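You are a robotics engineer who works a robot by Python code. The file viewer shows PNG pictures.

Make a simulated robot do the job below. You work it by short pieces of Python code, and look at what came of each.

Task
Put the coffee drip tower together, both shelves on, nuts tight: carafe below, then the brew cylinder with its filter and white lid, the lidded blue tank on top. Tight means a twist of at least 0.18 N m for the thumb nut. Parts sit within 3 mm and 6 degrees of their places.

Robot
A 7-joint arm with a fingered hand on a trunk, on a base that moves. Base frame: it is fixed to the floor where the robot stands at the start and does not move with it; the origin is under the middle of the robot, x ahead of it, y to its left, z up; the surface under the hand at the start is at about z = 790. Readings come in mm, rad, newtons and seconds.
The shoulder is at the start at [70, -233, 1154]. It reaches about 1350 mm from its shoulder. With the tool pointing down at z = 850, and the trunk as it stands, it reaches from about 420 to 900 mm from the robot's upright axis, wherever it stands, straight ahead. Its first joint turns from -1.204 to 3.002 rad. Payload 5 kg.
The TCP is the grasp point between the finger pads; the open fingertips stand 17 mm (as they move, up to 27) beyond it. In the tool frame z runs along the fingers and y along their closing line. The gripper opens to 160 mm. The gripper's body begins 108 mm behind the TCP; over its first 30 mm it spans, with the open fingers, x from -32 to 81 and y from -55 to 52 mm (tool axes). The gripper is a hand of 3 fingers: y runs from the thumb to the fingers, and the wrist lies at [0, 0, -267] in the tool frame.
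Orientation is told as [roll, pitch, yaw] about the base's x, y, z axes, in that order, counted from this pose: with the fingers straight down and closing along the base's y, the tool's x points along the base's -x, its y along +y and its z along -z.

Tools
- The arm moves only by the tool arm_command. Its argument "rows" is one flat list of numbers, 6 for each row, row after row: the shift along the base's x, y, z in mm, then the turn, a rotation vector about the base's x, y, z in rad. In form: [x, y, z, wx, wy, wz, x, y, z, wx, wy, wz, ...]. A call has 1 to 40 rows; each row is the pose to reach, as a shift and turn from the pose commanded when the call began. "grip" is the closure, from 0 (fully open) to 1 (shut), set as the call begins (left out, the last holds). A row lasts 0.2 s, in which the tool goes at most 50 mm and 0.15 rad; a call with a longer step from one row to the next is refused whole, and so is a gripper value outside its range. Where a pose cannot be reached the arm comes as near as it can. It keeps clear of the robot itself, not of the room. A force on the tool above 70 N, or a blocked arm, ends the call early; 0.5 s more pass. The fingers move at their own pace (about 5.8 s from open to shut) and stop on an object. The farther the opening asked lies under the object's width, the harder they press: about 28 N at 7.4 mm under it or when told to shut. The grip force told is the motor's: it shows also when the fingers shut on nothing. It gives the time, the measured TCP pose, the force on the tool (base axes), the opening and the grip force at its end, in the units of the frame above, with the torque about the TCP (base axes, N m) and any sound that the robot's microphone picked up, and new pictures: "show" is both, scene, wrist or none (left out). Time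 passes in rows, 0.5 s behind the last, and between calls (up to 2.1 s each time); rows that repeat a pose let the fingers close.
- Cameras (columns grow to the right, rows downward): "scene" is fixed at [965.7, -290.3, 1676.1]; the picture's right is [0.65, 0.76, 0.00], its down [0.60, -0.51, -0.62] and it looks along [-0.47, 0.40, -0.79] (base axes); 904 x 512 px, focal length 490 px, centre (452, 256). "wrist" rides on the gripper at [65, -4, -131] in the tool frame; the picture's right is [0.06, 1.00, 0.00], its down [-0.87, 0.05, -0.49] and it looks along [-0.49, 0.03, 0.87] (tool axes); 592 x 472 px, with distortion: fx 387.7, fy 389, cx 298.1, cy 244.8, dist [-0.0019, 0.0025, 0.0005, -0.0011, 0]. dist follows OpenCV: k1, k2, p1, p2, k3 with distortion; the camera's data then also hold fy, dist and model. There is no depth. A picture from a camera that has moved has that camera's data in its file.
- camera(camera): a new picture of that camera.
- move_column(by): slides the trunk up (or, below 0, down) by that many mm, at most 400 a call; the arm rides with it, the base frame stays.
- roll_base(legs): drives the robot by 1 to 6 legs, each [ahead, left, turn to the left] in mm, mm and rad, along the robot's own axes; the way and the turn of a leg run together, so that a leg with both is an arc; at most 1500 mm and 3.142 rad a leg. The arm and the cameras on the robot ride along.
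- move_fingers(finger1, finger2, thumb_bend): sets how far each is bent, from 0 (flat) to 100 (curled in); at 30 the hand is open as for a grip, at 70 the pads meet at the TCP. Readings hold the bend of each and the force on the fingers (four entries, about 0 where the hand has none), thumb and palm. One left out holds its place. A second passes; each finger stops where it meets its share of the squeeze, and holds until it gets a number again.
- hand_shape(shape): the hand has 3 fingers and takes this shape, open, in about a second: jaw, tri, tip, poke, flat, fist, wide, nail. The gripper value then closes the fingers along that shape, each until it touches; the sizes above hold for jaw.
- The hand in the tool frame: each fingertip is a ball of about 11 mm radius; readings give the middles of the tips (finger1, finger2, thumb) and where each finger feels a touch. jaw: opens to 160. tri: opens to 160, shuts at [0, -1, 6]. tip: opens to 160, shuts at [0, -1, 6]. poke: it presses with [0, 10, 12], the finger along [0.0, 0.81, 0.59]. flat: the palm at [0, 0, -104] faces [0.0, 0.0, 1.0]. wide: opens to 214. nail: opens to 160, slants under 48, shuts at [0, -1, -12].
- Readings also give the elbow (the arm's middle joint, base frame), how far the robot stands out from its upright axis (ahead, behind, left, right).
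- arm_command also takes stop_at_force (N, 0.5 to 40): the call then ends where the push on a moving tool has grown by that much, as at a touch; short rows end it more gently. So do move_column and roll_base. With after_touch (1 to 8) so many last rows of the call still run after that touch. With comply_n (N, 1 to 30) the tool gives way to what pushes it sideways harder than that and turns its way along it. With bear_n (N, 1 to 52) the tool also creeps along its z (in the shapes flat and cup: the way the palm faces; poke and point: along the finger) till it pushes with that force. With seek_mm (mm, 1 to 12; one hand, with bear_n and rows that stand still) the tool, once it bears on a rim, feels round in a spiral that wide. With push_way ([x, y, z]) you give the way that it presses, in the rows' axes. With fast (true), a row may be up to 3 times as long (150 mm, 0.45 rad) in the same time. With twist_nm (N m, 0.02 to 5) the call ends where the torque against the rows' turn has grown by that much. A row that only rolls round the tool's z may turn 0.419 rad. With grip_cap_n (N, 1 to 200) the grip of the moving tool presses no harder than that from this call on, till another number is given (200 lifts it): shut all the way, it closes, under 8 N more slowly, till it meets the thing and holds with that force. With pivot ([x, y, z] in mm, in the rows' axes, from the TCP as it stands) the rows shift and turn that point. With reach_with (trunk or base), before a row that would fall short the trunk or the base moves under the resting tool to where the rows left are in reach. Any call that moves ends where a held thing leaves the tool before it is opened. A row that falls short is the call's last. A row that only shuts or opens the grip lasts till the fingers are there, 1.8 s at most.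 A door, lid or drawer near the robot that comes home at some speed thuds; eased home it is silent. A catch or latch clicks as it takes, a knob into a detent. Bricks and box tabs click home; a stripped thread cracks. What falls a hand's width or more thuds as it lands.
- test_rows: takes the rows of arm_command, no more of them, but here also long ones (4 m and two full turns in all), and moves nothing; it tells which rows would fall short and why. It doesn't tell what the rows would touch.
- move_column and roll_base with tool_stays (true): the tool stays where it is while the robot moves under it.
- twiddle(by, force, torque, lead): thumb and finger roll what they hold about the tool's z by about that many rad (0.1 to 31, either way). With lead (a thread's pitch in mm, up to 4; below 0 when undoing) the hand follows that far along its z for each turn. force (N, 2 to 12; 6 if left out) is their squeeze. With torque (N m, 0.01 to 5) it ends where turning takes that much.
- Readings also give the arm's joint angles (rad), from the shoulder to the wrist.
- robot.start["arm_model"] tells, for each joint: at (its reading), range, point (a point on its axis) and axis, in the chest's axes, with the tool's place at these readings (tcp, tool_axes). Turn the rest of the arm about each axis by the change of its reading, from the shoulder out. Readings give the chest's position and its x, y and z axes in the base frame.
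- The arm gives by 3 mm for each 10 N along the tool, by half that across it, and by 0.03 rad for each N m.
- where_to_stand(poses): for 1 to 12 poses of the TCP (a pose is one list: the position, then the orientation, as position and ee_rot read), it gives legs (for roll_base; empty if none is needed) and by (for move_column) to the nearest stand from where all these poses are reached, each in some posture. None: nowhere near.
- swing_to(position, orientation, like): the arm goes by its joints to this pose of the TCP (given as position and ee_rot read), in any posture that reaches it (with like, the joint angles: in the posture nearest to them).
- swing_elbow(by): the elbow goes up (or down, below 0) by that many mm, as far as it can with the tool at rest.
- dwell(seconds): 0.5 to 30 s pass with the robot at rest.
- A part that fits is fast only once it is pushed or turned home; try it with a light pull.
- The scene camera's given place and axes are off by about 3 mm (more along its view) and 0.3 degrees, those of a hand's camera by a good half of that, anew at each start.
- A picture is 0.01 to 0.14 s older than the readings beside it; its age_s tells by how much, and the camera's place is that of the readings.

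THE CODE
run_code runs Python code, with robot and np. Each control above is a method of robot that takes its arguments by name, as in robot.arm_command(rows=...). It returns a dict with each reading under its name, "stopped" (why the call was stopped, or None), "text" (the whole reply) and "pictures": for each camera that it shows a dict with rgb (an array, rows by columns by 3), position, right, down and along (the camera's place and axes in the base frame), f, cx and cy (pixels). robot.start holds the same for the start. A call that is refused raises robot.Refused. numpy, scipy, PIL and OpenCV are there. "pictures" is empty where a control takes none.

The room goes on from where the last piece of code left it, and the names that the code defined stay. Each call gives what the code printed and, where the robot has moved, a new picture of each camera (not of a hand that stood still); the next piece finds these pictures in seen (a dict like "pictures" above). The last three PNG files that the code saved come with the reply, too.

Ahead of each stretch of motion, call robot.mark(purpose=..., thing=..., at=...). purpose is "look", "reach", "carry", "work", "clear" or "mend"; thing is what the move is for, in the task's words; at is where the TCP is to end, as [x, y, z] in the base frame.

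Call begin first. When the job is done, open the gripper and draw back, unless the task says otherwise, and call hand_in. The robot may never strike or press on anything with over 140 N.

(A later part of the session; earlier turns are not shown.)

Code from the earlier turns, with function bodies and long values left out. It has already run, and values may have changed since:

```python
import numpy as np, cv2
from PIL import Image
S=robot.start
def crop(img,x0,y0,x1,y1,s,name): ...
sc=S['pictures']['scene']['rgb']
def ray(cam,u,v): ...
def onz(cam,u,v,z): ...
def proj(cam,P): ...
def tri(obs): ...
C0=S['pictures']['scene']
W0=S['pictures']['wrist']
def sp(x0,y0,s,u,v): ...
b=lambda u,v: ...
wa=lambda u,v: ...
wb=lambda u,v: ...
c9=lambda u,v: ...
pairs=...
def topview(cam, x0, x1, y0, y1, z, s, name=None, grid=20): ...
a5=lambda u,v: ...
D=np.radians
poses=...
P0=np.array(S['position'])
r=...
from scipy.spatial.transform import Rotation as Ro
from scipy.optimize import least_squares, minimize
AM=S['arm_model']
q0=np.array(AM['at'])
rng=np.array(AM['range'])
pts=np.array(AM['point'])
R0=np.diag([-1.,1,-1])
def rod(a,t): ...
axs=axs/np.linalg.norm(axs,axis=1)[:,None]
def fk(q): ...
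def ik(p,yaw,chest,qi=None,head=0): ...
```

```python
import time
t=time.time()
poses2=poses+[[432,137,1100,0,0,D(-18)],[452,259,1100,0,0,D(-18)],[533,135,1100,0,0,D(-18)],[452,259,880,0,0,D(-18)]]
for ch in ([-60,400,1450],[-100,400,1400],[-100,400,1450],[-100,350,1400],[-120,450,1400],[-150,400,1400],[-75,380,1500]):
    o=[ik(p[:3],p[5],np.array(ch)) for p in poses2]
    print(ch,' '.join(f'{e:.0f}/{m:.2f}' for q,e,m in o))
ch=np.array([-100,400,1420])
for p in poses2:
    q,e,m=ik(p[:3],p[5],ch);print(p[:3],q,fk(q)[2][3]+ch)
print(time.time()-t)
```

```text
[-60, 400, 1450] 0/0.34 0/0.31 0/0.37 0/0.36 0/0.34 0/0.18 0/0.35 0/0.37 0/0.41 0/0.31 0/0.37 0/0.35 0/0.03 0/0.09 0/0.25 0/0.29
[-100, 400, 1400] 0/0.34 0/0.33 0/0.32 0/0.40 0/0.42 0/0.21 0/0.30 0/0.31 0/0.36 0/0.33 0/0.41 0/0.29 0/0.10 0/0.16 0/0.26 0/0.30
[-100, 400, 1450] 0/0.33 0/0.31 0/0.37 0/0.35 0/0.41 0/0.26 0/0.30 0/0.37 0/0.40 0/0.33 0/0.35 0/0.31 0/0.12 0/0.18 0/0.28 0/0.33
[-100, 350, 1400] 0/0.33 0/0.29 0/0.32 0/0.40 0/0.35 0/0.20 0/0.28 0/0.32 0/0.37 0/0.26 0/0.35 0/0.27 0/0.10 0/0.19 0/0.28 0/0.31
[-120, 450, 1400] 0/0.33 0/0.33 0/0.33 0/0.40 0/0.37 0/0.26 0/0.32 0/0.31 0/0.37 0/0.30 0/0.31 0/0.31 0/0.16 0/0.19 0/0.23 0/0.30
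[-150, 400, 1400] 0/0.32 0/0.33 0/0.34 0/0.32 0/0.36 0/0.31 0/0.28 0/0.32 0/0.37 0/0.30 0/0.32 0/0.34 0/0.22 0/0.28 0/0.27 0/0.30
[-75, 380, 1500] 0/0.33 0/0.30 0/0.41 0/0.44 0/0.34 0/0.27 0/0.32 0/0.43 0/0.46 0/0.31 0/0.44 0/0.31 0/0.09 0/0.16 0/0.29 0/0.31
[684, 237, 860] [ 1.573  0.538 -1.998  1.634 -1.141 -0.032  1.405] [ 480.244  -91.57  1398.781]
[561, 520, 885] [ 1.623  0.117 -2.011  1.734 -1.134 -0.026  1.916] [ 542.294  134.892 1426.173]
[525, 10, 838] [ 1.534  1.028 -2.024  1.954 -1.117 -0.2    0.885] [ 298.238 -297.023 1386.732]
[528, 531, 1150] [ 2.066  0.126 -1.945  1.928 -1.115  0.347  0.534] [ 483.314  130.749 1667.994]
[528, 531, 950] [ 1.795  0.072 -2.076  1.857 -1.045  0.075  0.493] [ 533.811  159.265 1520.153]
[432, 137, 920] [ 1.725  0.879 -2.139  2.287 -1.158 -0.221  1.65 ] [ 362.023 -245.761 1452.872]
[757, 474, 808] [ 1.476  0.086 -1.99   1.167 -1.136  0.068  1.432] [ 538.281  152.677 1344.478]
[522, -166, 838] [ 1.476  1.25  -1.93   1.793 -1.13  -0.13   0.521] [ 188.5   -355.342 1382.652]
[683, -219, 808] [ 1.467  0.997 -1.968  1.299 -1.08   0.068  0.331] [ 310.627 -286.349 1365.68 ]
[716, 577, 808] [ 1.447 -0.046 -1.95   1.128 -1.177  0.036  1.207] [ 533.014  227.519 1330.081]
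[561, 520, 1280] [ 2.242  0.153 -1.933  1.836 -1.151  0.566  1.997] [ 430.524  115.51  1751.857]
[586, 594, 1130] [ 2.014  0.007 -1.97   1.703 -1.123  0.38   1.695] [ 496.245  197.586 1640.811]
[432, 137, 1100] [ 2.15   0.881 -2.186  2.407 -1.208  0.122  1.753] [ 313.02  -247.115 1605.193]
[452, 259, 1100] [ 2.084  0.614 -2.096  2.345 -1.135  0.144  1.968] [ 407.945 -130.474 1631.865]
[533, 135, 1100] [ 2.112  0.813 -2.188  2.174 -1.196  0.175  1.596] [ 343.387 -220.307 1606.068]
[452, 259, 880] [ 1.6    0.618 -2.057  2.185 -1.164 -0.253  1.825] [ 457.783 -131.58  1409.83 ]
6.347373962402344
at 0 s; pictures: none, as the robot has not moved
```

```python
cur=S; PICS={'C0':C0,'W0':dict(W0,tcp=np.array(S['position']),rot=np.array(S['ee_rot']))}
def pos(): return np.array(cur['position'],float)
def rot(): return Ro.from_euler('xyz',cur['ee_rot'])
def rep(r,full=False):
    global cur; cur=r
    if full: print(r['text']); return r
    print('t',r['time'],'p',r['position'],'rot',np.round(np.degrees(r['ee_rot']),2),'F',r['ft_force'],'T',r['wrist_torque'],'w',r['grip_width'],'gf',r['finger_force'],'ff',r['finger forces'],'STOP:' if r['stopped'] else '',r['stopped'] or '')
    for k in r:
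        if k not in S and k!='pictures': print('  ',k,r[k])
    return r
def mkrows(wps,v=45,w=0.13,blend=40,acc=3):
    # wps: list of (xyz, yaw_deg or Rotation or None)
    P=[pos()];Rv=[np.zeros(3)];r0=rot()
    for p,y in wps:
        P.append(np.array(p,float))
        if y is None: Rv.append(None)
        else:
            Rt=y if isinstance(y,Ro) else Ro.from_euler('z',D(y)); Rv.append((Rt*r0.inv()).as_rotvec())
    P=np.array(P);L=np.r_[0,np.cumsum(np.linalg.norm(np.diff(P,axis=0),axis=1)+1e-6)]
    kn=[i for i,x in enumerate(Rv) if x is not None]
    Rv=np.stack([np.interp(L,L[kn],[Rv[i][j] for i in kn]) for j in range(3)],1)
    X=np.c_[P,Rv];Dn=[X[0]]
    for i in range(1,len(X)-1):
        a=min(blend/(L[i]-L[i-1]),0.5);c=min(blend/(L[i+1]-L[i]),0.5)
        A=X[i]+(X[i-1]-X[i])*a;B=X[i]+(X[i+1]-X[i])*c
        for t in np.linspace(0,1,12): Dn.append((1-t)**2*A+2*t*(1-t)*X[i]+t*t*B)
    Dn.append(X[-1]);Dn=np.array(Dn);d=np.diff(Dn,axis=0)
    s=np.r_[0,np.cumsum(np.maximum(np.linalg.norm(d[:,:3],axis=1)/v,np.linalg.norm(d[:,3:],axis=1)/w)+1e-9)]
    n=1
    while True:
        k=np.arange(n)+1.;sp_=np.minimum(1,np.minimum(k,n+1-k)/acc)
        if sp_.sum()>=s[-1]:break
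        n+=1
    ss=np.cumsum(sp_)/sp_.sum()*s[-1]
    rows=np.stack([np.interp(ss,s,Dn[:,j]) for j in range(6)],1);rows[:,:3]-=P[0]
    return rows
def fl(rows): return [float(round(x,4)) for x in np.ravel(rows)]
def go(wps,v=45,w=0.13,blend=40,acc=3,hold=0,test=True,**kw):
    rows=mkrows(wps,v,w,blend,acc)
    if hold: rows=np.r_[rows,[rows[-1]]*hold]
    assert len(rows)<=40,len(rows)
    if test:
        t=robot.test_rows(rows=fl(rows))['text']
        assert t.startswith('every row is in reach'),t
    return rep(robot.arm_command(rows=fl(rows),**kw))
def snap(name,cam='wrist'):
    c=robot.camera(camera=cam)['pictures'][cam]
    PICS[name]=dict(c,tcp=pos(),rot=np.array(cur['ee_rot']),tips=np.array(cur['fingertips']));return PICS[name]
G=lambda w:float(1-w/160)
robot.mark(purpose='reach',thing='carafe',at=[684,237,1000])
go([((592,385,1080),0),((625,372,1085),-3)],v=20)
W1=snap('W1');C1=snap('C1','scene')
go([((684,237,1000),-18)],grip=G(100))
W2=snap('W2');C2=snap('C2','scene')
Image.fromarray(W1['rgb']).save('a.png')
```

```text
t 2.4 p [625.8, 370.5, 1082.9] rot [ 0.29  0.06 -2.64] F [0.0, -0.1, 0.1] T [-0.01, 0.02, -0.01] w 159.7 gf 0.1 ff [0.0, 0.0, 0.0, 0.0, 0.1, 0.0]  
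   joints allow a turn about the tool's z of [1.222, -0.524]
t 4.6 p [685.5, 241.3, 1000.1] rot [ -0.06   0.23 -18.28] F [0.3, 0.4, 1.2] T [0.04, 0.0, 0.01] w 100.1 gf 0.1 ff [0.0, 0.1, 0.0, 0.0, 0.1, 0.0]  
   joints allow a turn about the tool's z of [1.047, -3.316]
at 5 s; pictures: scene, wrist, a.png
```

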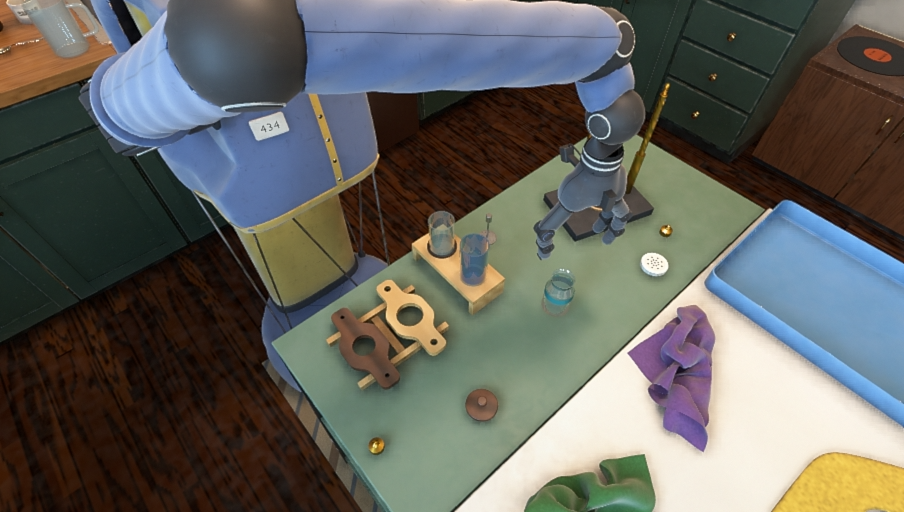

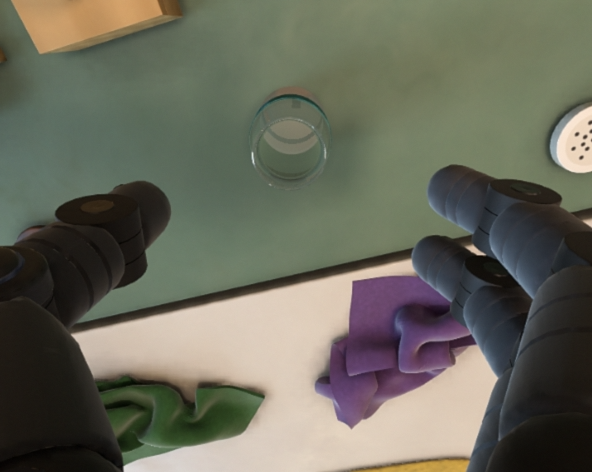

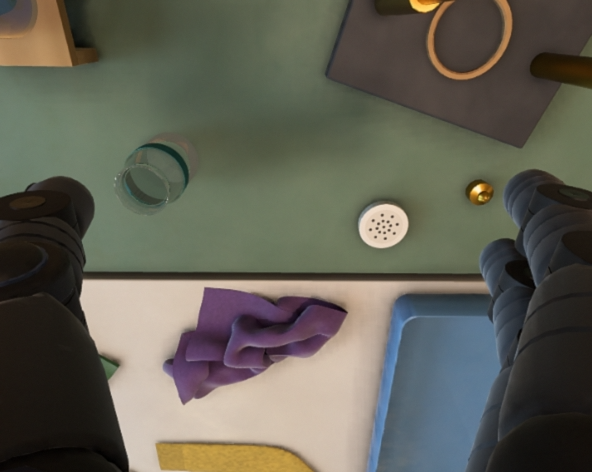

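```python
r=robot.camera(camera='wrist');print(r['text']);print({k:v for k,v in r['pictures']['wrist'].items() if k!='rgb'});print({k:v for k,v in W2.items() if k!='rgb'})
W2b=r['pictures']['wrist']
robot.mark(purpose='reach',thing='carafe',at=[684,237,1000])
rep(robot.move_column(by=250,tool_stays=True),True)
rep(robot.roll_base(legs=[[-95,420,0]],tool_stays=True),True)
```

```text
taken
{'position': array([ 623.6,  257.3, 1129.1]), 'right': array([ 0.255,  0.967, -0.001]), 'down': array([ 0.843, -0.221,  0.49 ]), 'along': array([ 0.474, -0.126, -0.872]), 'f': 387.7, 'cx': 298.1, 'cy': 244.8, 'fy': 389.0, 'dist': array([-0.002,  0.003,  0.001, -0.001,  0.   ]), 'model': 'radial', 'age_s': 0.024}
{'position': array([ 623.6,  257.3, 1129.1]), 'right': array([ 0.255,  0.967, -0.001]), 'down': array([ 0.843, -0.221,  0.49 ]), 'along': array([ 0.474, -0.126, -0.872]), 'f': 387.7, 'cx': 298.1, 'cy': 244.8, 'fy': 389.0, 'dist': array([-0.002,  0.003,  0.001, -0.001,  0.   ]), 'model': 'radial', 'age_s': 0.024, 'tcp': array([ 685.5,  241.3, 1000.1]), 'rot': array([-0.001,  0.004, -0.319]), 'tips': array([[ 14.3,  59.5,   6.1],
       [-15.7,  59.4,   6.6],
       [  0.1, -62. ,   5.5]])}
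time: 8.9
position: [686.2, 241.0, 998.7]
ee_rot: [-0.001, 0.002, -0.319]
ft_force: [-0.2, -0.4, -0.9]
wrist_torque: [-0.01, -0.03, 0.0]
grip_width: 100.1
finger_force: 0.1
shape: jaw
bend: [45.0, 45.0, 45.0]
finger forces: [0.0, 0.1, 0.0, 0.0, 0.1, 0.0]
fingertips: [[14.3, 59.5, 6.1], [-15.7, 59.4, 6.6], [0.1, -62.0, 5.5]]
joint angles: [1.861, -0.119, -2.077, 1.546, -1.037, 0.312, 1.991]
elbow: [606.2, -135.4, 1545.2]
trunk travel left (down, up): [-794.0, 146.0]
robot x, y, heading: [-1.9, -1.0, -0.002]
stands out: [740.0, 282.0, 335.0, 311.0]
chest position: [-12.2, -0.8, 1403.9]
chest axes: [[1.0, 0.0, 0.0083], [0.0, 1.0, 0.0006], [-0.0083, -0.0006, 1.0]]
time: 18.1
position: [683.7, 245.6, 998.9]
ee_rot: [0.002, 0.003, -0.311]
ft_force: [-0.6, -0.8, -0.4]
wrist_torque: [0.0, -0.02, 0.0]
grip_width: 100.1
finger_force: 0.1
shape: jaw
bend: [45.0, 45.0, 45.0]
finger forces: [0.0, 0.0, 0.0, 0.0, 0.0, 0.1]
fingertips: [[14.3, 59.5, 6.1], [-15.7, 59.4, 6.6], [0.1, -62.0, 5.5]]
joint angles: [1.965, 0.457, -2.33, 1.733, -0.956, 0.271, 1.538]
elbow: [465.8, -33.6, 1575.4]
trunk travel left (down, up): [-794.0, 146.0]
robot x, y, heading: [-96.8, 420.2, 0.01]
stands out: [837.0, 282.0, 280.0, 561.0]
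chest position: [-109.5, 413.6, 1404.6]
chest axes: [[0.9999, 0.0076, 0.0082], [-0.0076, 1.0, 0.0035], [-0.0082, -0.0036, 1.0]]
at 18 s; pictures: scene, wrist
```

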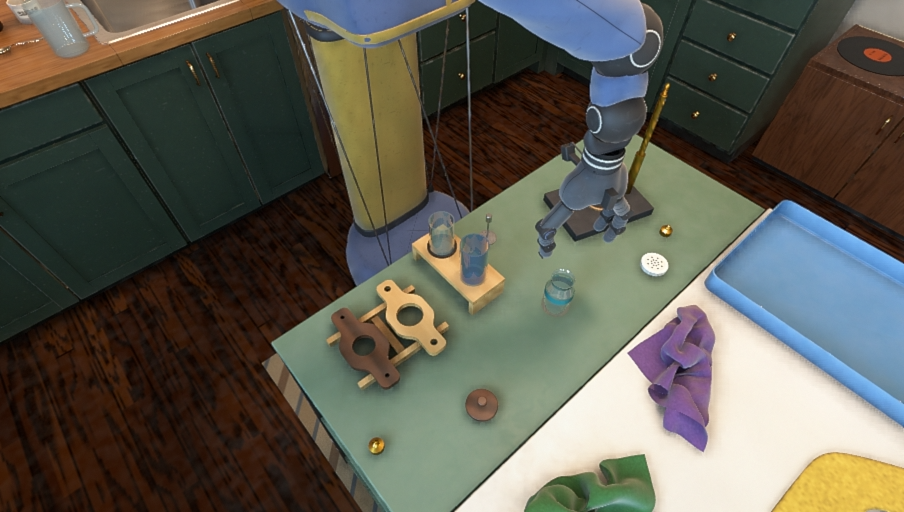

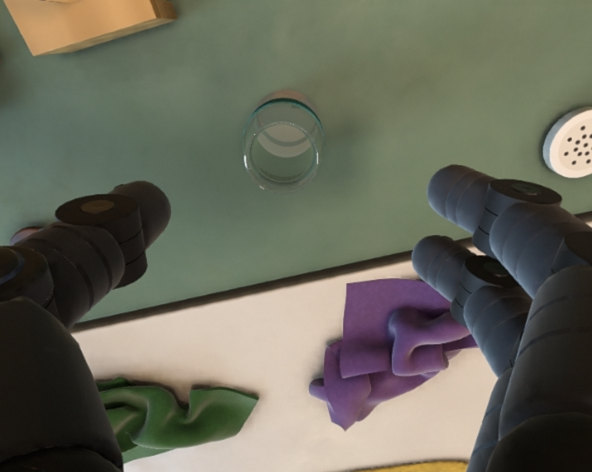

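```python
W3=snap('W3');C3=snap('C3','scene')
def tile(items,name,cols=2):
    ims=[]
    for img,x0,y0,x1,y1,s in items:
        ims.append(cv2.resize(np.ascontiguousarray(img[y0:y1,x0:x1]),None,fx=s,fy=s,interpolation=cv2.INTER_CUBIC))
    savetile(ims,name,cols)
def savetile(ims,name,cols=2):
    h=max(i.shape[0] for i in ims);w=max(i.shape[1] for i in ims);n=-(-len(ims)//cols)
    o=np.zeros((h*n,w*cols,3),np.uint8)
    for k,i in enumerate(ims): o[k//cols*h:k//cols*h+i.shape[0],k%cols*w:k%cols*w+i.shape[1]]=i
    Image.fromarray(o).save(name)
def circ(c,r,n=48):
    t=np.linspace(0,2*np.pi,n,endpoint=False);return np.array(c)+np.c_[r*np.cos(t),r*np.sin(t),0*t]
def view(cam,P,half,size=600,circles=(),points=(),gain=None):
    u,v=proj(cam,P) if len(P)==3 else P
    if len(P)==3: half=half*cam['f']/((np.array(P)-cam['position'])@cam['along'])
    s=size/(2*half);M=np.array([[s,0,size/2-s*u],[0,s,size/2-s*v]])
    im=cv2.warpAffine(np.ascontiguousarray(cam['rgb']),M,(size,size),flags=cv2.INTER_CUBIC)
    if gain:
        lo,hi=np.percentile(im,[1,99.5]);im=np.clip((im-lo)/(hi-lo)*255,0,255).astype(np.uint8)
    for c,r in circles:
        for q in proj(cam,circ(c,r)): cv2.circle(im,tuple(np.round(M@[*q,1]).astype(int).tolist()),1,(255,0,0),-1)
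    for p in points: cv2.drawMarker(im,tuple(np.round(M@[*proj(cam,p),1]).astype(int).tolist()),(0,255,255),cv2.MARKER_CROSS,10,1)
    view.M=M
    return im
cc=(684.5,237)
cs=[((*cc,892),24),((*cc,797),28),((*cc,848),28)]
savetile([view(c,(*cc,850),65,550,cs,gain=1) for c in (C0,W0,W1,W3)],'a.png')
savetile([view(c,P,35,300,points=[P]) for P in [(589.3,178,845.1),(758,473.6,813)] for c in (C0,W0,W1,W2,W3)],'b.png',5)
```

```text
at 18 s; pictures: a.png, b.png
```

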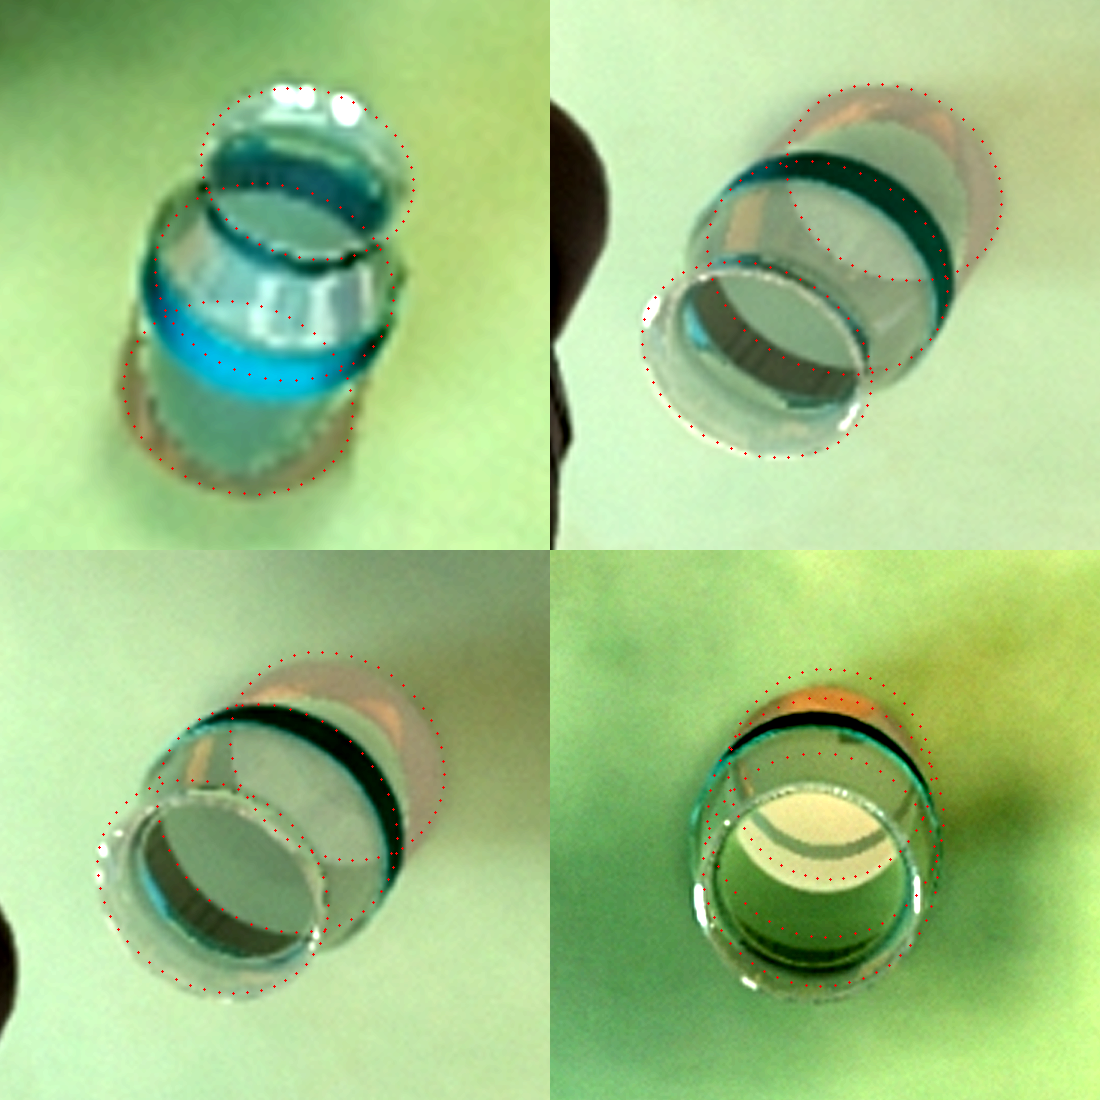

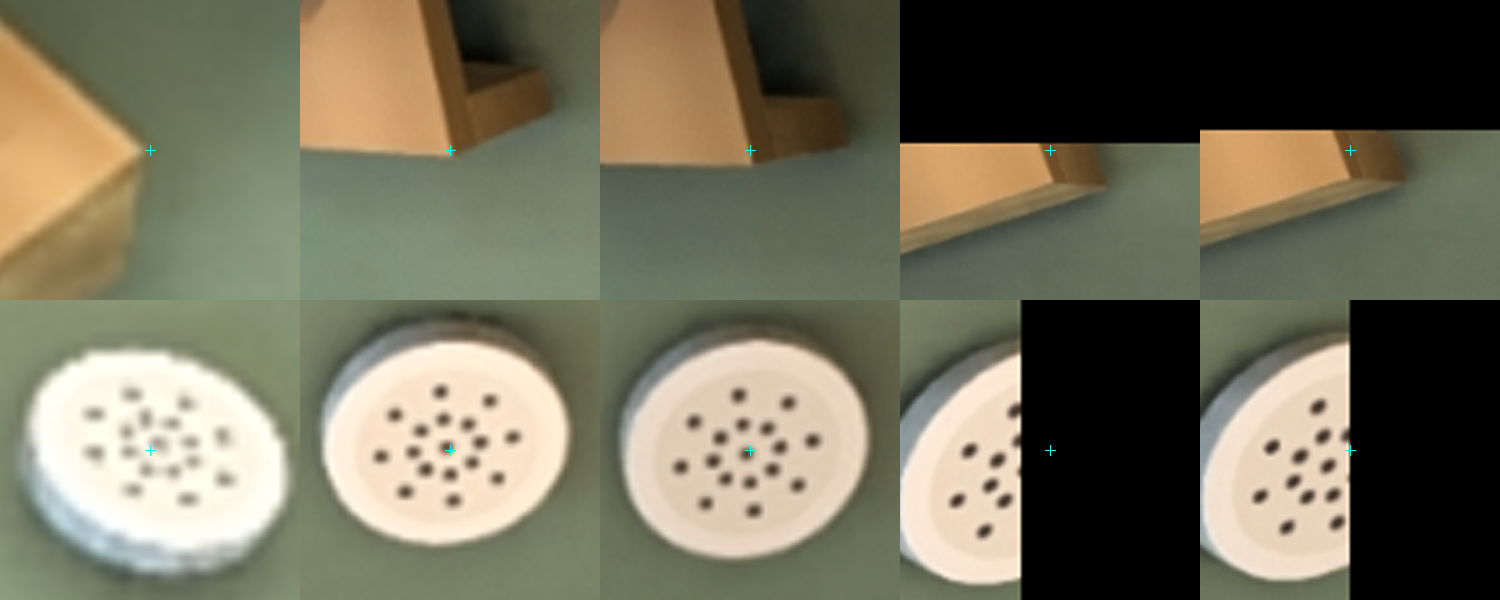

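```python
def patches(lst,name,half=12,size=240,cols=6):
    ims=[]
    for n,lab,u,v in lst:
        im=view(PICS[n],(u,v),half,size,gain=1)
        cv2.drawMarker(im,(size//2,size//2),(255,0,0),cv2.MARKER_CROSS,8,1)
        cv2.putText(im,f'{n} {lab}',(2,12),0,0.45,(255,255,0),1);im[-1]=0;im[:,-1]=0;ims.append(im)
    savetile(ims,name,cols)
    patches.last=(lst,half,size,cols)
PT={'rackR':(592,176,840),'rackRf':(591,177,793),'rackL':(594,80,840),'bNear':(597,401,817),'bRight':(664,604,818),'bFar':(526,645,820),'lidc':(758,473.6,811)}
lst=[]
for k,P in PT.items():
    for n in ('C0','W0','W1','W2','W3'):
        u,v=proj(PICS[n],P);h,w=PICS[n]['rgb'].shape[:2]
        if 0<u<w and 0<v<h: lst.append((n,k,round(u),round(v)))
lst+=[('C0','cl1',628,353),('W0','cl1',188,322),('W1','cl1',205,287),('W2','cl1',353,280),('W3','cl1',346,283),('C0','cl2',704,451),('W0','cl2',162,431),('W1','cl2',183,404),('W2','cl2',352,428),('W3','cl2',345,431)]
patches(lst,'a.png');print(lst)
```

```text
[('C0', 'rackR', 505, 281), ('W0', 'rackR', 67, 124), ('W1', 'rackR', 73, 65), ('W2', 'rackR', 163, 8), ('W3', 'rackR', 157, 13), ('C0', 'rackRf', 504, 293), ('W0', 'rackRf', 92, 113), ('W1', 'rackRf', 98, 60), ('W2', 'rackRf', 183, 9), ('W3', 'rackRf', 178, 13), ('C0', 'rackL', 472, 307), ('W2', 'rackL', 31, 54), ('W3', 'rackL', 26, 57), ('C0', 'bNear', 576, 236), ('W0', 'bNear', 312, 138), ('W1', 'bNear', 329, 73), ('C0', 'bRight', 653, 210), ('W0', 'bRight', 493, 212), ('W1', 'bRight', 523, 147), ('C0', 'bFar', 618, 172), ('W0', 'bFar', 584, 78), ('C0', 'lidc', 653, 263), ('W0', 'lidc', 361, 274), ('W1', 'lidc', 384, 225), ('W3', 'lidc', 590, 140), ('C0', 'cl1', 628, 353), ('W0', 'cl1', 188, 322), ('W1', 'cl1', 205, 287), ('W2', 'cl1', 353, 280), ('W3', 'cl1', 346, 283), ('C0', 'cl2', 704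, 451), ('W0', 'cl2', 162, 431), ('W1', 'cl2', 183, 404), ('W2', 'cl2', 352, 428), ('W3', 'cl2', 345, 431)]
at 18 s; pictures: a.png
```

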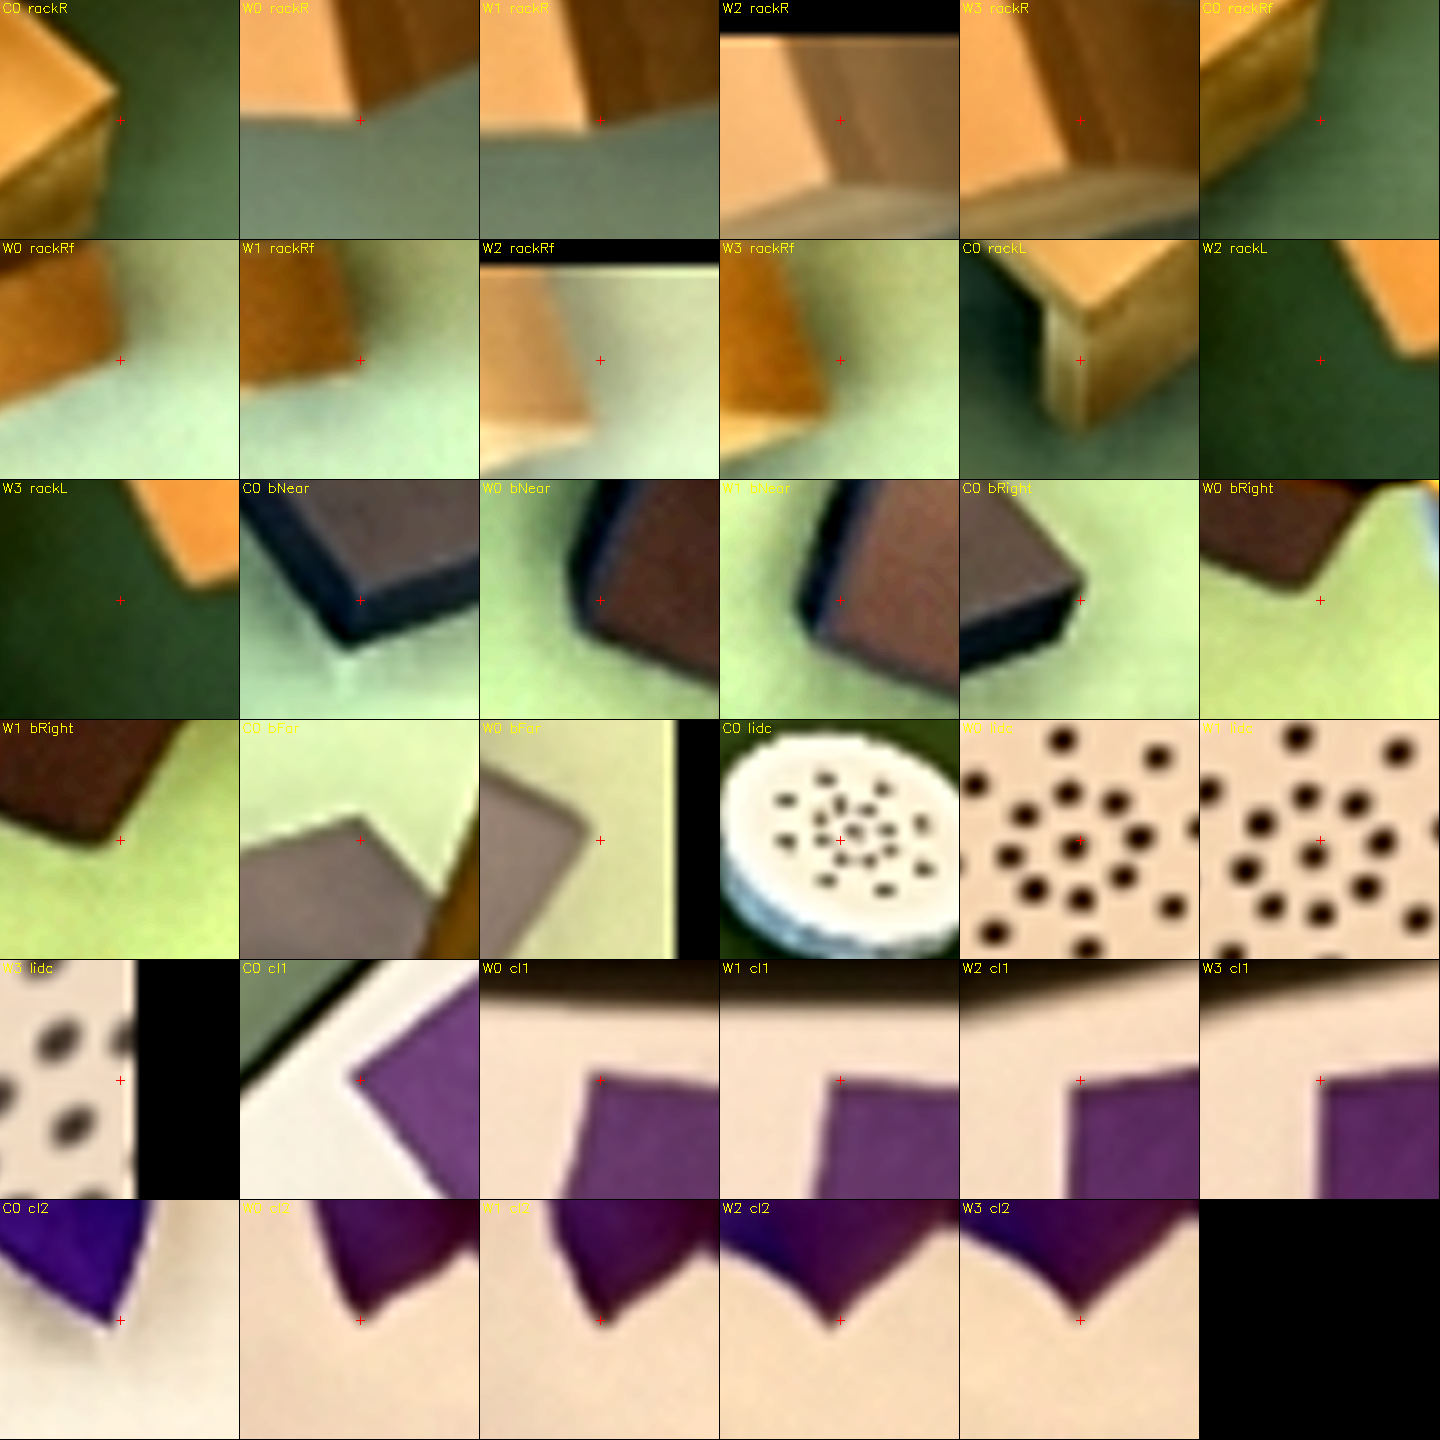

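```python
OBS=[]
def addobs(clicks):
    lst,half,size,cols=patches.last;s=size/(2*half)
    for x,y in clicks:
        k=int(y//size)*cols+int(x//size);n,lab,u,v=lst[k]
        OBS.append((n,lab,u+(x%size-size/2)/s,v+(y%size-size/2)/s))
addobs([(119,90),(358,120),(590,135),(833,183),(1069,167),(1303,108),(126,353),(364,372),(598,428),(833,417),(1088,314),(1402,358),(190,588),(358,597),(584,635),(819,641),(1087,580),(1300,601),(100,857),(360,813),(593,823),(855,832),(1074,847),(1313,856),(346,1076),(589,1070),(832,1076),(1071,1086),(1320,1080),(112,1330),(360,1328),(601,1332),(831,1331),(1081,1319)])
def tripts(cams=None,fix=lambda n:PICS[n]):
    for lab in dict.fromkeys(o[1] for o in OBS):
        ob=[(fix(n),u,v) for n,l,u,v in OBS if l==lab and (cams is None or n in cams)]
        if len(ob)>1: print(lab,tri(ob))
tripts();print();tripts(['W0','W1','W2','W3'])
for n in ('W0','W1','W2','W3'):
    c=PICS[n];R=Ro.from_euler('xyz',c['rot']).as_matrix()@R0
    print(n,R.T@(c['position']-c['tcp']),R.T@c['along'],R.T@c['right'])
```

```text
rackR (array([592.6, 176.7, 845.2]), [3.8, 2.3, 0.9, 2.9, 2.2])
rackRf (array([592.1, 176.2, 793.5]), [4.2, 2.2, 1.2, 3.1, 2.4])
rackL (array([593.4,  87.2, 845. ]), [3.7, 2.3, 1.5])
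bNear (array([599.2, 398.9, 820.4]), [1.9, 0.8, 1.5])
bRight (array([663.1, 599.5, 824.5]), [1.9, 1.8, 1.2])
bFar (array([525.3, 639.2, 829.7]), [1.9, 1.9])
lidc (array([758. , 473.1, 814.5]), [2.0, 1.7, 0.8])
cl1 (array([852.7, 254.2, 804.1]), [1.4, 2.0, 1.3, 1.8, 1.6])
cl2 (array([1058.2,  205.5,  820. ]), [11.6, 2.3, 0.5, 5.2, 5.4])

rackR (array([593.8, 172.3, 834.1]), [0.4, 0.4, 0.8, 0.3])
rackRf (array([593.4, 172. , 781.1]), [0.5, 0.3, 0.8, 0.2])
rackL (array([594.3,  82.8, 836.2]), [0.4, 0.4])
bNear (array([601.7, 400. , 810.9]), [0.1, 0.1])
bRight (array([668. , 607.6, 808.7]), [0.2, 0.2])
lidc (array([764.4, 475.3, 802.1]), [0.2, 0.2])
cl1 (array([859.8, 252.4, 794.5]), [1.1, 0.7, 1.1, 0.5])
cl2 (array([1034.7,  213.1,  839.1]), [0.6, 0.5, 0.3, 0.3])
W0 [  66.215   -3.6   -128.299] [-0.489  0.029  0.872] [0.061 0.998 0.001]
W1 [  66.449   -2.609 -128.848] [-0.491  0.028  0.871] [0.06  0.998 0.002]
W2 [  64.31    -4.349 -128.74 ] [-0.493  0.03   0.87 ] [0.062 0.998 0.   ]
W3 [  64.758   -3.728 -130.114] [-0.492  0.029  0.87 ] [0.062 0.998 0.002]
at 18 s; pictures: none, as the robot has not moved
```

```python
PICS['W0']['tips']=np.array(S['fingertips']);PICS['C0']=dict(C0,tcp=PICS['W0']['tcp'],rot=PICS['W0']['rot'],tips=PICS['W0']['tips'])
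def toolR(c): return Ro.from_euler('xyz',c['rot']).as_matrix()@R0
def tipsW(c): return c['tcp']+c['tips']@toolR(c).T
def ballview(c,P,half=22,size=330,r=11):
    im=view(c,P,half,size,points=[P],gain=1);d=P-c['position'];L=np.linalg.norm(d);d/=L
    e1=np.cross(d,[0,0,1.]);e1/=np.linalg.norm(e1);e2=np.cross(d,e1);rr=r/np.sqrt(1-(r/L)**2)
    for t in np.linspace(0,6.28,40):
        q=view.M@[*proj(c,P+rr*(np.cos(t)*e1+np.sin(t)*e2)),1];cv2.circle(im,(int(round(q[0])),int(round(q[1]))),1,(255,0,0),-1)
    return im
savetile([ballview(PICS[n],P) for n in ('C0','C1','C3') for P in tipsW(PICS[n])],'a.png',3)
savetile([ballview(PICS[n],P) for n in ('W1','W3') for P in tipsW(PICS[n])],'b.png',3)
tile([(C1['rgb'],520,30,700,250,4),(C3['rgb'],515,100,650,270,5)],'c.png')
```

```text
at 18 s; pictures: a.png, b.png, c.png
```

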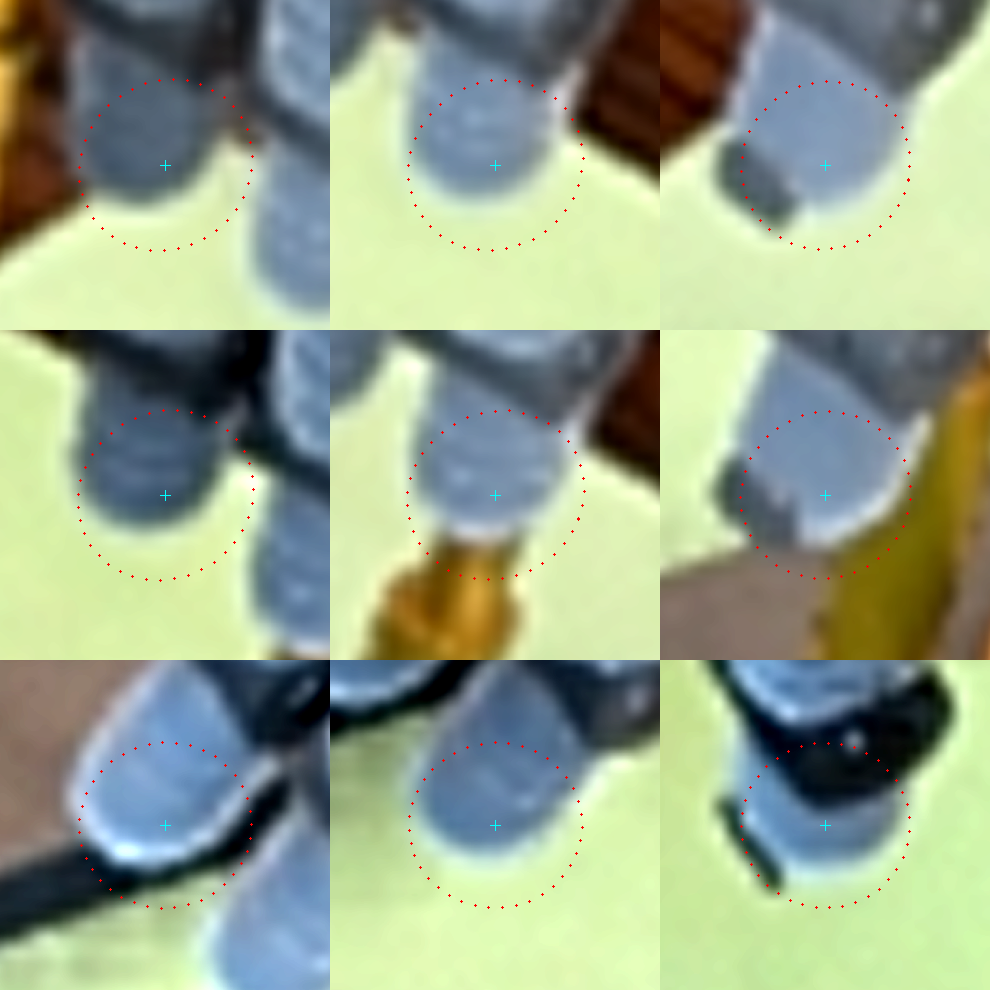

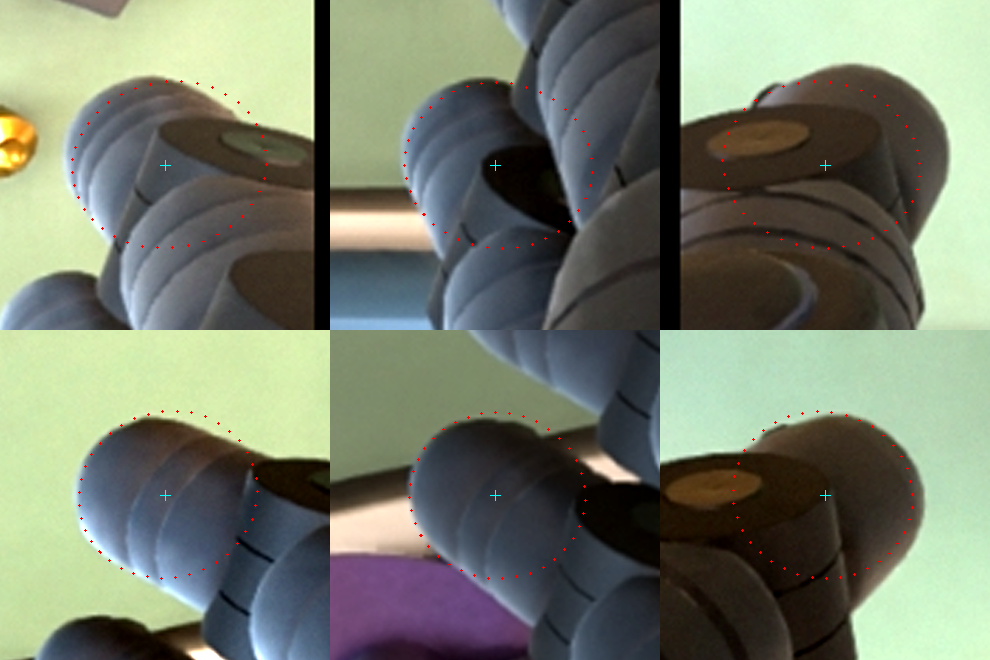

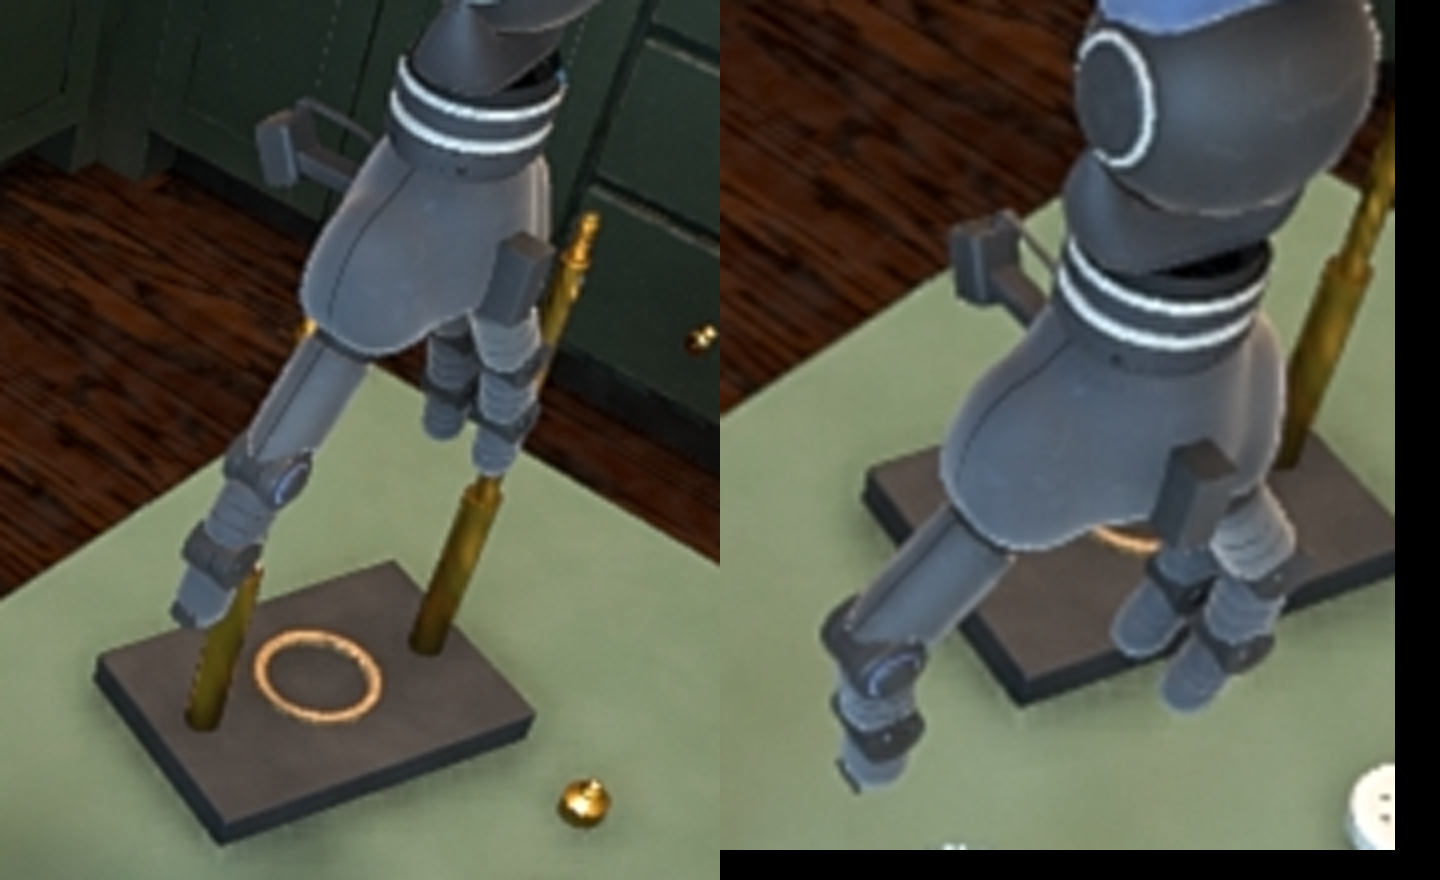

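```python
KNOWN=[]
for n,offs in (('C0',[(-17,-33),(-14,-35)]),('C1',[(-18,-36),(-7,-28)]),('C3',[(-17,-32),(-12,-32)])):
    c=PICS[n]
    for P,o in zip(tipsW(c),offs):
        k=c['f']/((P-c['position'])@c['along'])/7.5;KNOWN.append((n,P,proj(c,P)+k*np.array(o)))
CAL={'s':np.zeros(6),'w':np.zeros(6),'pp':{}}
def adj(c,d):
    A=np.stack([c['right'],c['down'],c['along']],1);B=A@Ro.from_rotvec(d[3:]/1000).as_matrix()
    return dict(c,position=c['position']+A@d[:3],right=B[:,0],down=B[:,1],along=B[:,2])
def fx(n,cal=None):
    cal=cal or CAL;c=PICS[n]
    return adj(c,cal['w']+cal['pp'].get(n,0)) if 'dist' in c else adj(c,cal['s'])
def BA(skip=(),verbose=True,extra=None):
    obs=[o for o in OBS if o[1] not in skip and (o[0],o[1]) not in skip]
    labs=[l for l in dict.fromkeys(o[1] for o in obs) if sum(o[1]==l for o in obs)>1];obs=[o for o in obs if o[1] in labs]
    ws=[n for n in dict.fromkeys(o[0] for o in obs) if 'dist' in PICS[n]]
    X0=np.array([tri([(fx(n),u,v) for n,l,u,v in obs if l==lab])[0] for lab in labs])
    def un(x): return {'s':x[:6],'w':x[6:12],'pp':{n:x[12+6*i:18+6*i] for i,n in enumerate(ws)}},dict(zip(labs,x[12+6*len(ws):].reshape(-1,3)))
    def f(x):
        cal,X=un(x);cs={n:fx(n,cal) for n in set(o[0] for o in obs)|set(k[0] for k in KNOWN)}
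        r=[(proj(cs[n],X[l])-[u,v])/0.4 for n,l,u,v in obs]+[(proj(cs[n],P)-uv)/0.7 for n,P,uv in KNOWN]
        r+=[cal['s']/[3,3,6,5,5,5],cal['w']/[1,1,1.7,3,3,3]]+[d/[.6,.6,.6,1.5,1.5,1.5] for d in cal['pp'].values()]
        if extra: r.append(extra(X))
        return np.concatenate(r)
    r=least_squares(f,np.r_[np.zeros(12+6*len(ws)),X0.ravel()],loss='soft_l1',f_scale=2);cal,X=un(r.x);CAL.update(cal)
    if verbose:
        print('cost',r.cost,'s',cal['s'],'w',cal['w'])
        for n in ws:print(n,cal['pp'][n].round(1))
        for l in labs:print(l,X[l].round(1),[(o[0],round(float(np.hypot(*r.fun[2*i:2*i+2])*.4),1)) for i,o in enumerate(obs) if o[1]==l])
    return X
ex=lambda X:np.array([X['rackR'][2]-X['rackL'][2],X['bNear'][2]-X['bRight'][2],X['bNear'][2]-X['bFar'][2],*(X['rackR']-X['rackRf'])[:2]])/0.3
XP=BA(skip=[('C0','cl2')],extra=ex)
f2=lambda o:(fx('C0') if o[0] is C0 else fx('W0'),o[1],o[2])
for k,p in pairs.items(): print(k,tri([f2(o) for o in p]))
```

```text
cost 13.708143071848335 s [ 0.451 -0.071 -3.233 -5.043  0.279  1.386] w [ 0.173 -0.031 -4.395 -1.153  2.308 -1.191]
W0 [-0.1  0.5  0.  -0.4  0.7 -1.3]
W1 [ 0.1  0.1  0.  -0.6 -0.1  0.5]
W2 [-0.1 -0.5 -0.5  0.5 -0.  -0.2]
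W3 [ 0.2 -0.1  0.1  0.2  0.   0.7]
rackR [592.3 174.7 841.2] [('C0', 0.4), ('W0', 0.2), ('W1', 0.3), ('W2', 0.1), ('W3', 0.1)]
rackRf [592.1 174.7 789.1] [('C0', 0.3), ('W0', 0.3), ('W1', 0.1), ('W2', 0.0), ('W3', 0.1)]
rackL [592.7  84.8 841.2] [('C0', 0.2), ('W2', 0.1), ('W3', 0.1)]
bNear [600.7 401.  812.5] [('C0', 0.7), ('W0', 0.5), ('W1', 0.3)]
bRight [666.3 609.1 812.5] [('C0', 0.3), ('W0', 0.0), ('W1', 0.1)]
bFar [523.6 652.8 812.5] [('C0', 0.5), ('W0', 0.2)]
lidc [762.7 476.7 807. ] [('C0', 0.3), ('W0', 0.1), ('W1', 0.1)]
cl1 [857.6 254.4 799.8] [('C0', 0.1), ('W0', 0.3), ('W1', 0.3), ('W2', 0.2), ('W3', 0.2)]
cl2 [1034.   215.   842.9] [('W0', 0.3), ('W1', 0.1), ('W2', 0.3), ('W3', 0.2)]
near corner (array([599.3, 402.8, 809.2]), [2.3, 2.3])
far corner (array([524.1, 654.9, 809.9]), [0.5, 0.5])
right corner (array([665.1, 608.2, 813.2]), [0.1, 0.1])
ring (array([561.3, 526.9, 819.1]), [1.0, 1.0])
step1 (array([538.2, 450.3, 933.3]), [0.2, 0.2])
step2 (array([ 538.5,  451.2, 1088.3]), [0.7, 0.7])
lid (array([763. , 476.7, 806.9]), [0.1, 0.1])
rack corner (array([591.9, 175.4, 841.6]), [0.0, 0.0])
rack foot (array([591.3, 175.6, 792.2]), [0.1, 0.1])
post2 step (array([587.2, 604.2, 933.8]), [1.3, 1.3])
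at 18 s; pictures: none, as the robot has not moved
```

```python
print(tri([(fx('C0'),*sp(520,70,4,173,835)),(fx('W0'),*sp(0,0,4,513,978))]))
cc=(688,236.3)
cs=[((*cc,886),24.5),((*cc,790),29.5),((*cc,843),29.8),((*cc,851),29.8)]
savetile([view(fx(c),(*cc,845),65,550,cs,gain=1) for c in ('C0','W0','W1','W3')],'a.png')
rc=(562.3,527.3)
cs=[((*rc,817),40),((*rc,817),33)]
savetile([view(fx(c),(*rc,817),55,500,cs,gain=1) for c in ('C0','W0','W1')],'b.png',3)
```

```text
(array([688.3, 234.3, 889.3]), [0.4, 0.4])
at 18 s; pictures: a.png, b.png
```

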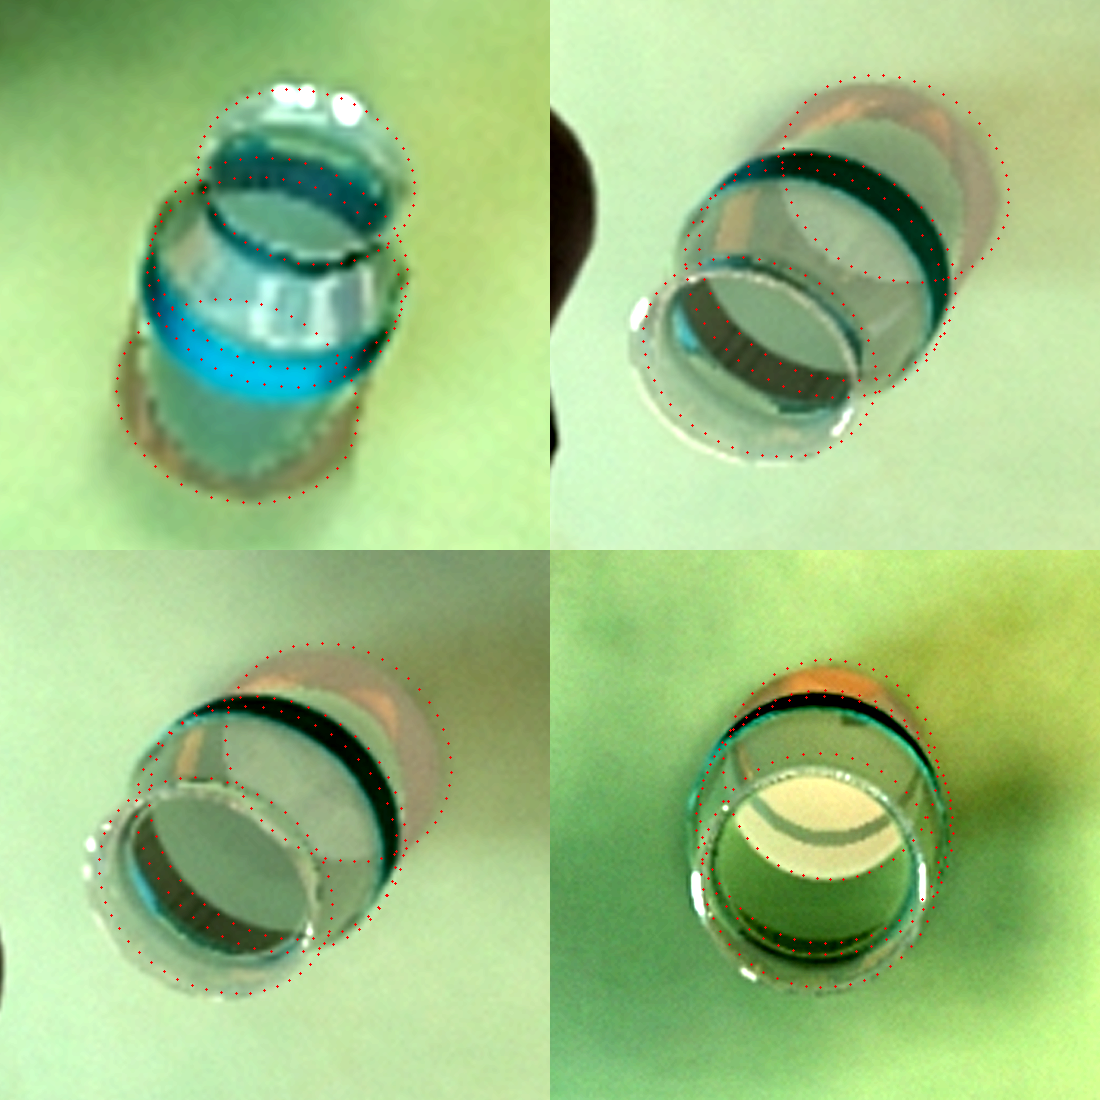

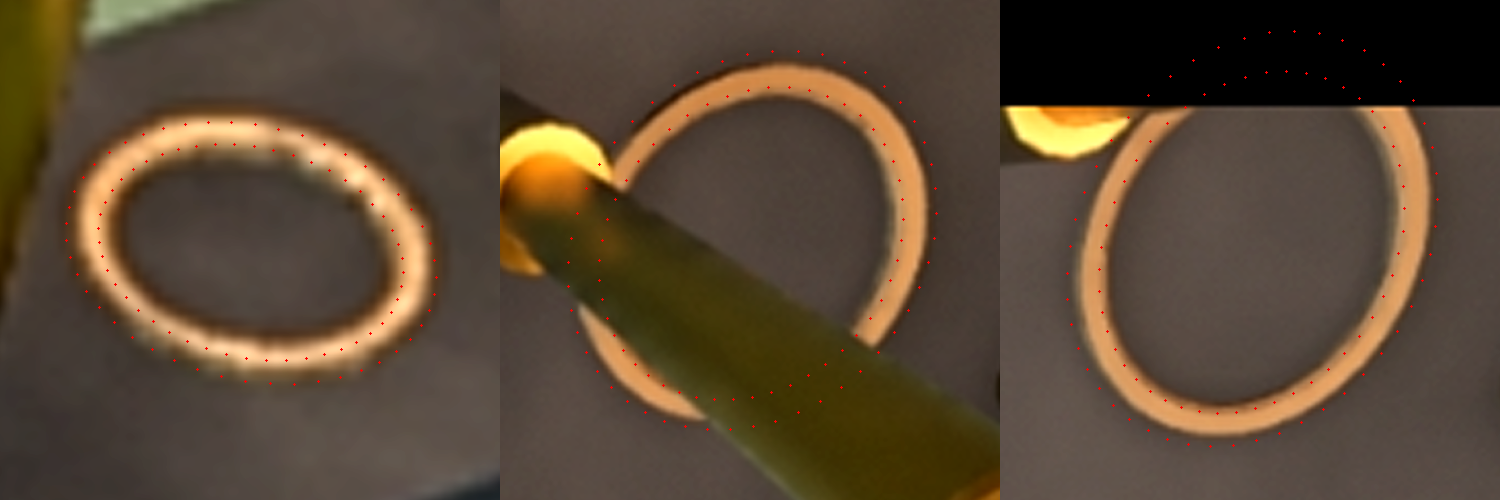

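```python
robot.mark(purpose='reach',thing='carafe',at=[688.2,234,849])
go([((688.2,234,930),-18),((688.2,234,849),-18)],v=30,grip=G(76))
W4=snap('W4');snap('C4','scene')
cc=(688.5,235)
cs=[((*cc,889),24.5),((*cc,790),29),((*cc,840),29.3),((*cc,848),29.3)]
savetile([view(fx('W4'),(*cc,855),65,800,cs,gain=1)],'a.png',1)
print(cur['fingertips'])
```

```text
t 20.1 p [689.8, 234.1, 850.2] rot [  0.     0.17 -17.93] F [0.6, 0.3, 0.6] T [0.02, 0.0, -0.02] w 75.4 gf 0.1 ff [0.0, 0.1, 0.0, 0.0, 0.1, 0.1]  
   joints allow a turn about the tool's z of [1.745, -4.538]
[[15.6, 47.4, 5.1], [-14.5, 47.5, 6.2], [0.0, -49.5, 4.0]]
at 20 s; pictures: scene, wrist, a.png
```

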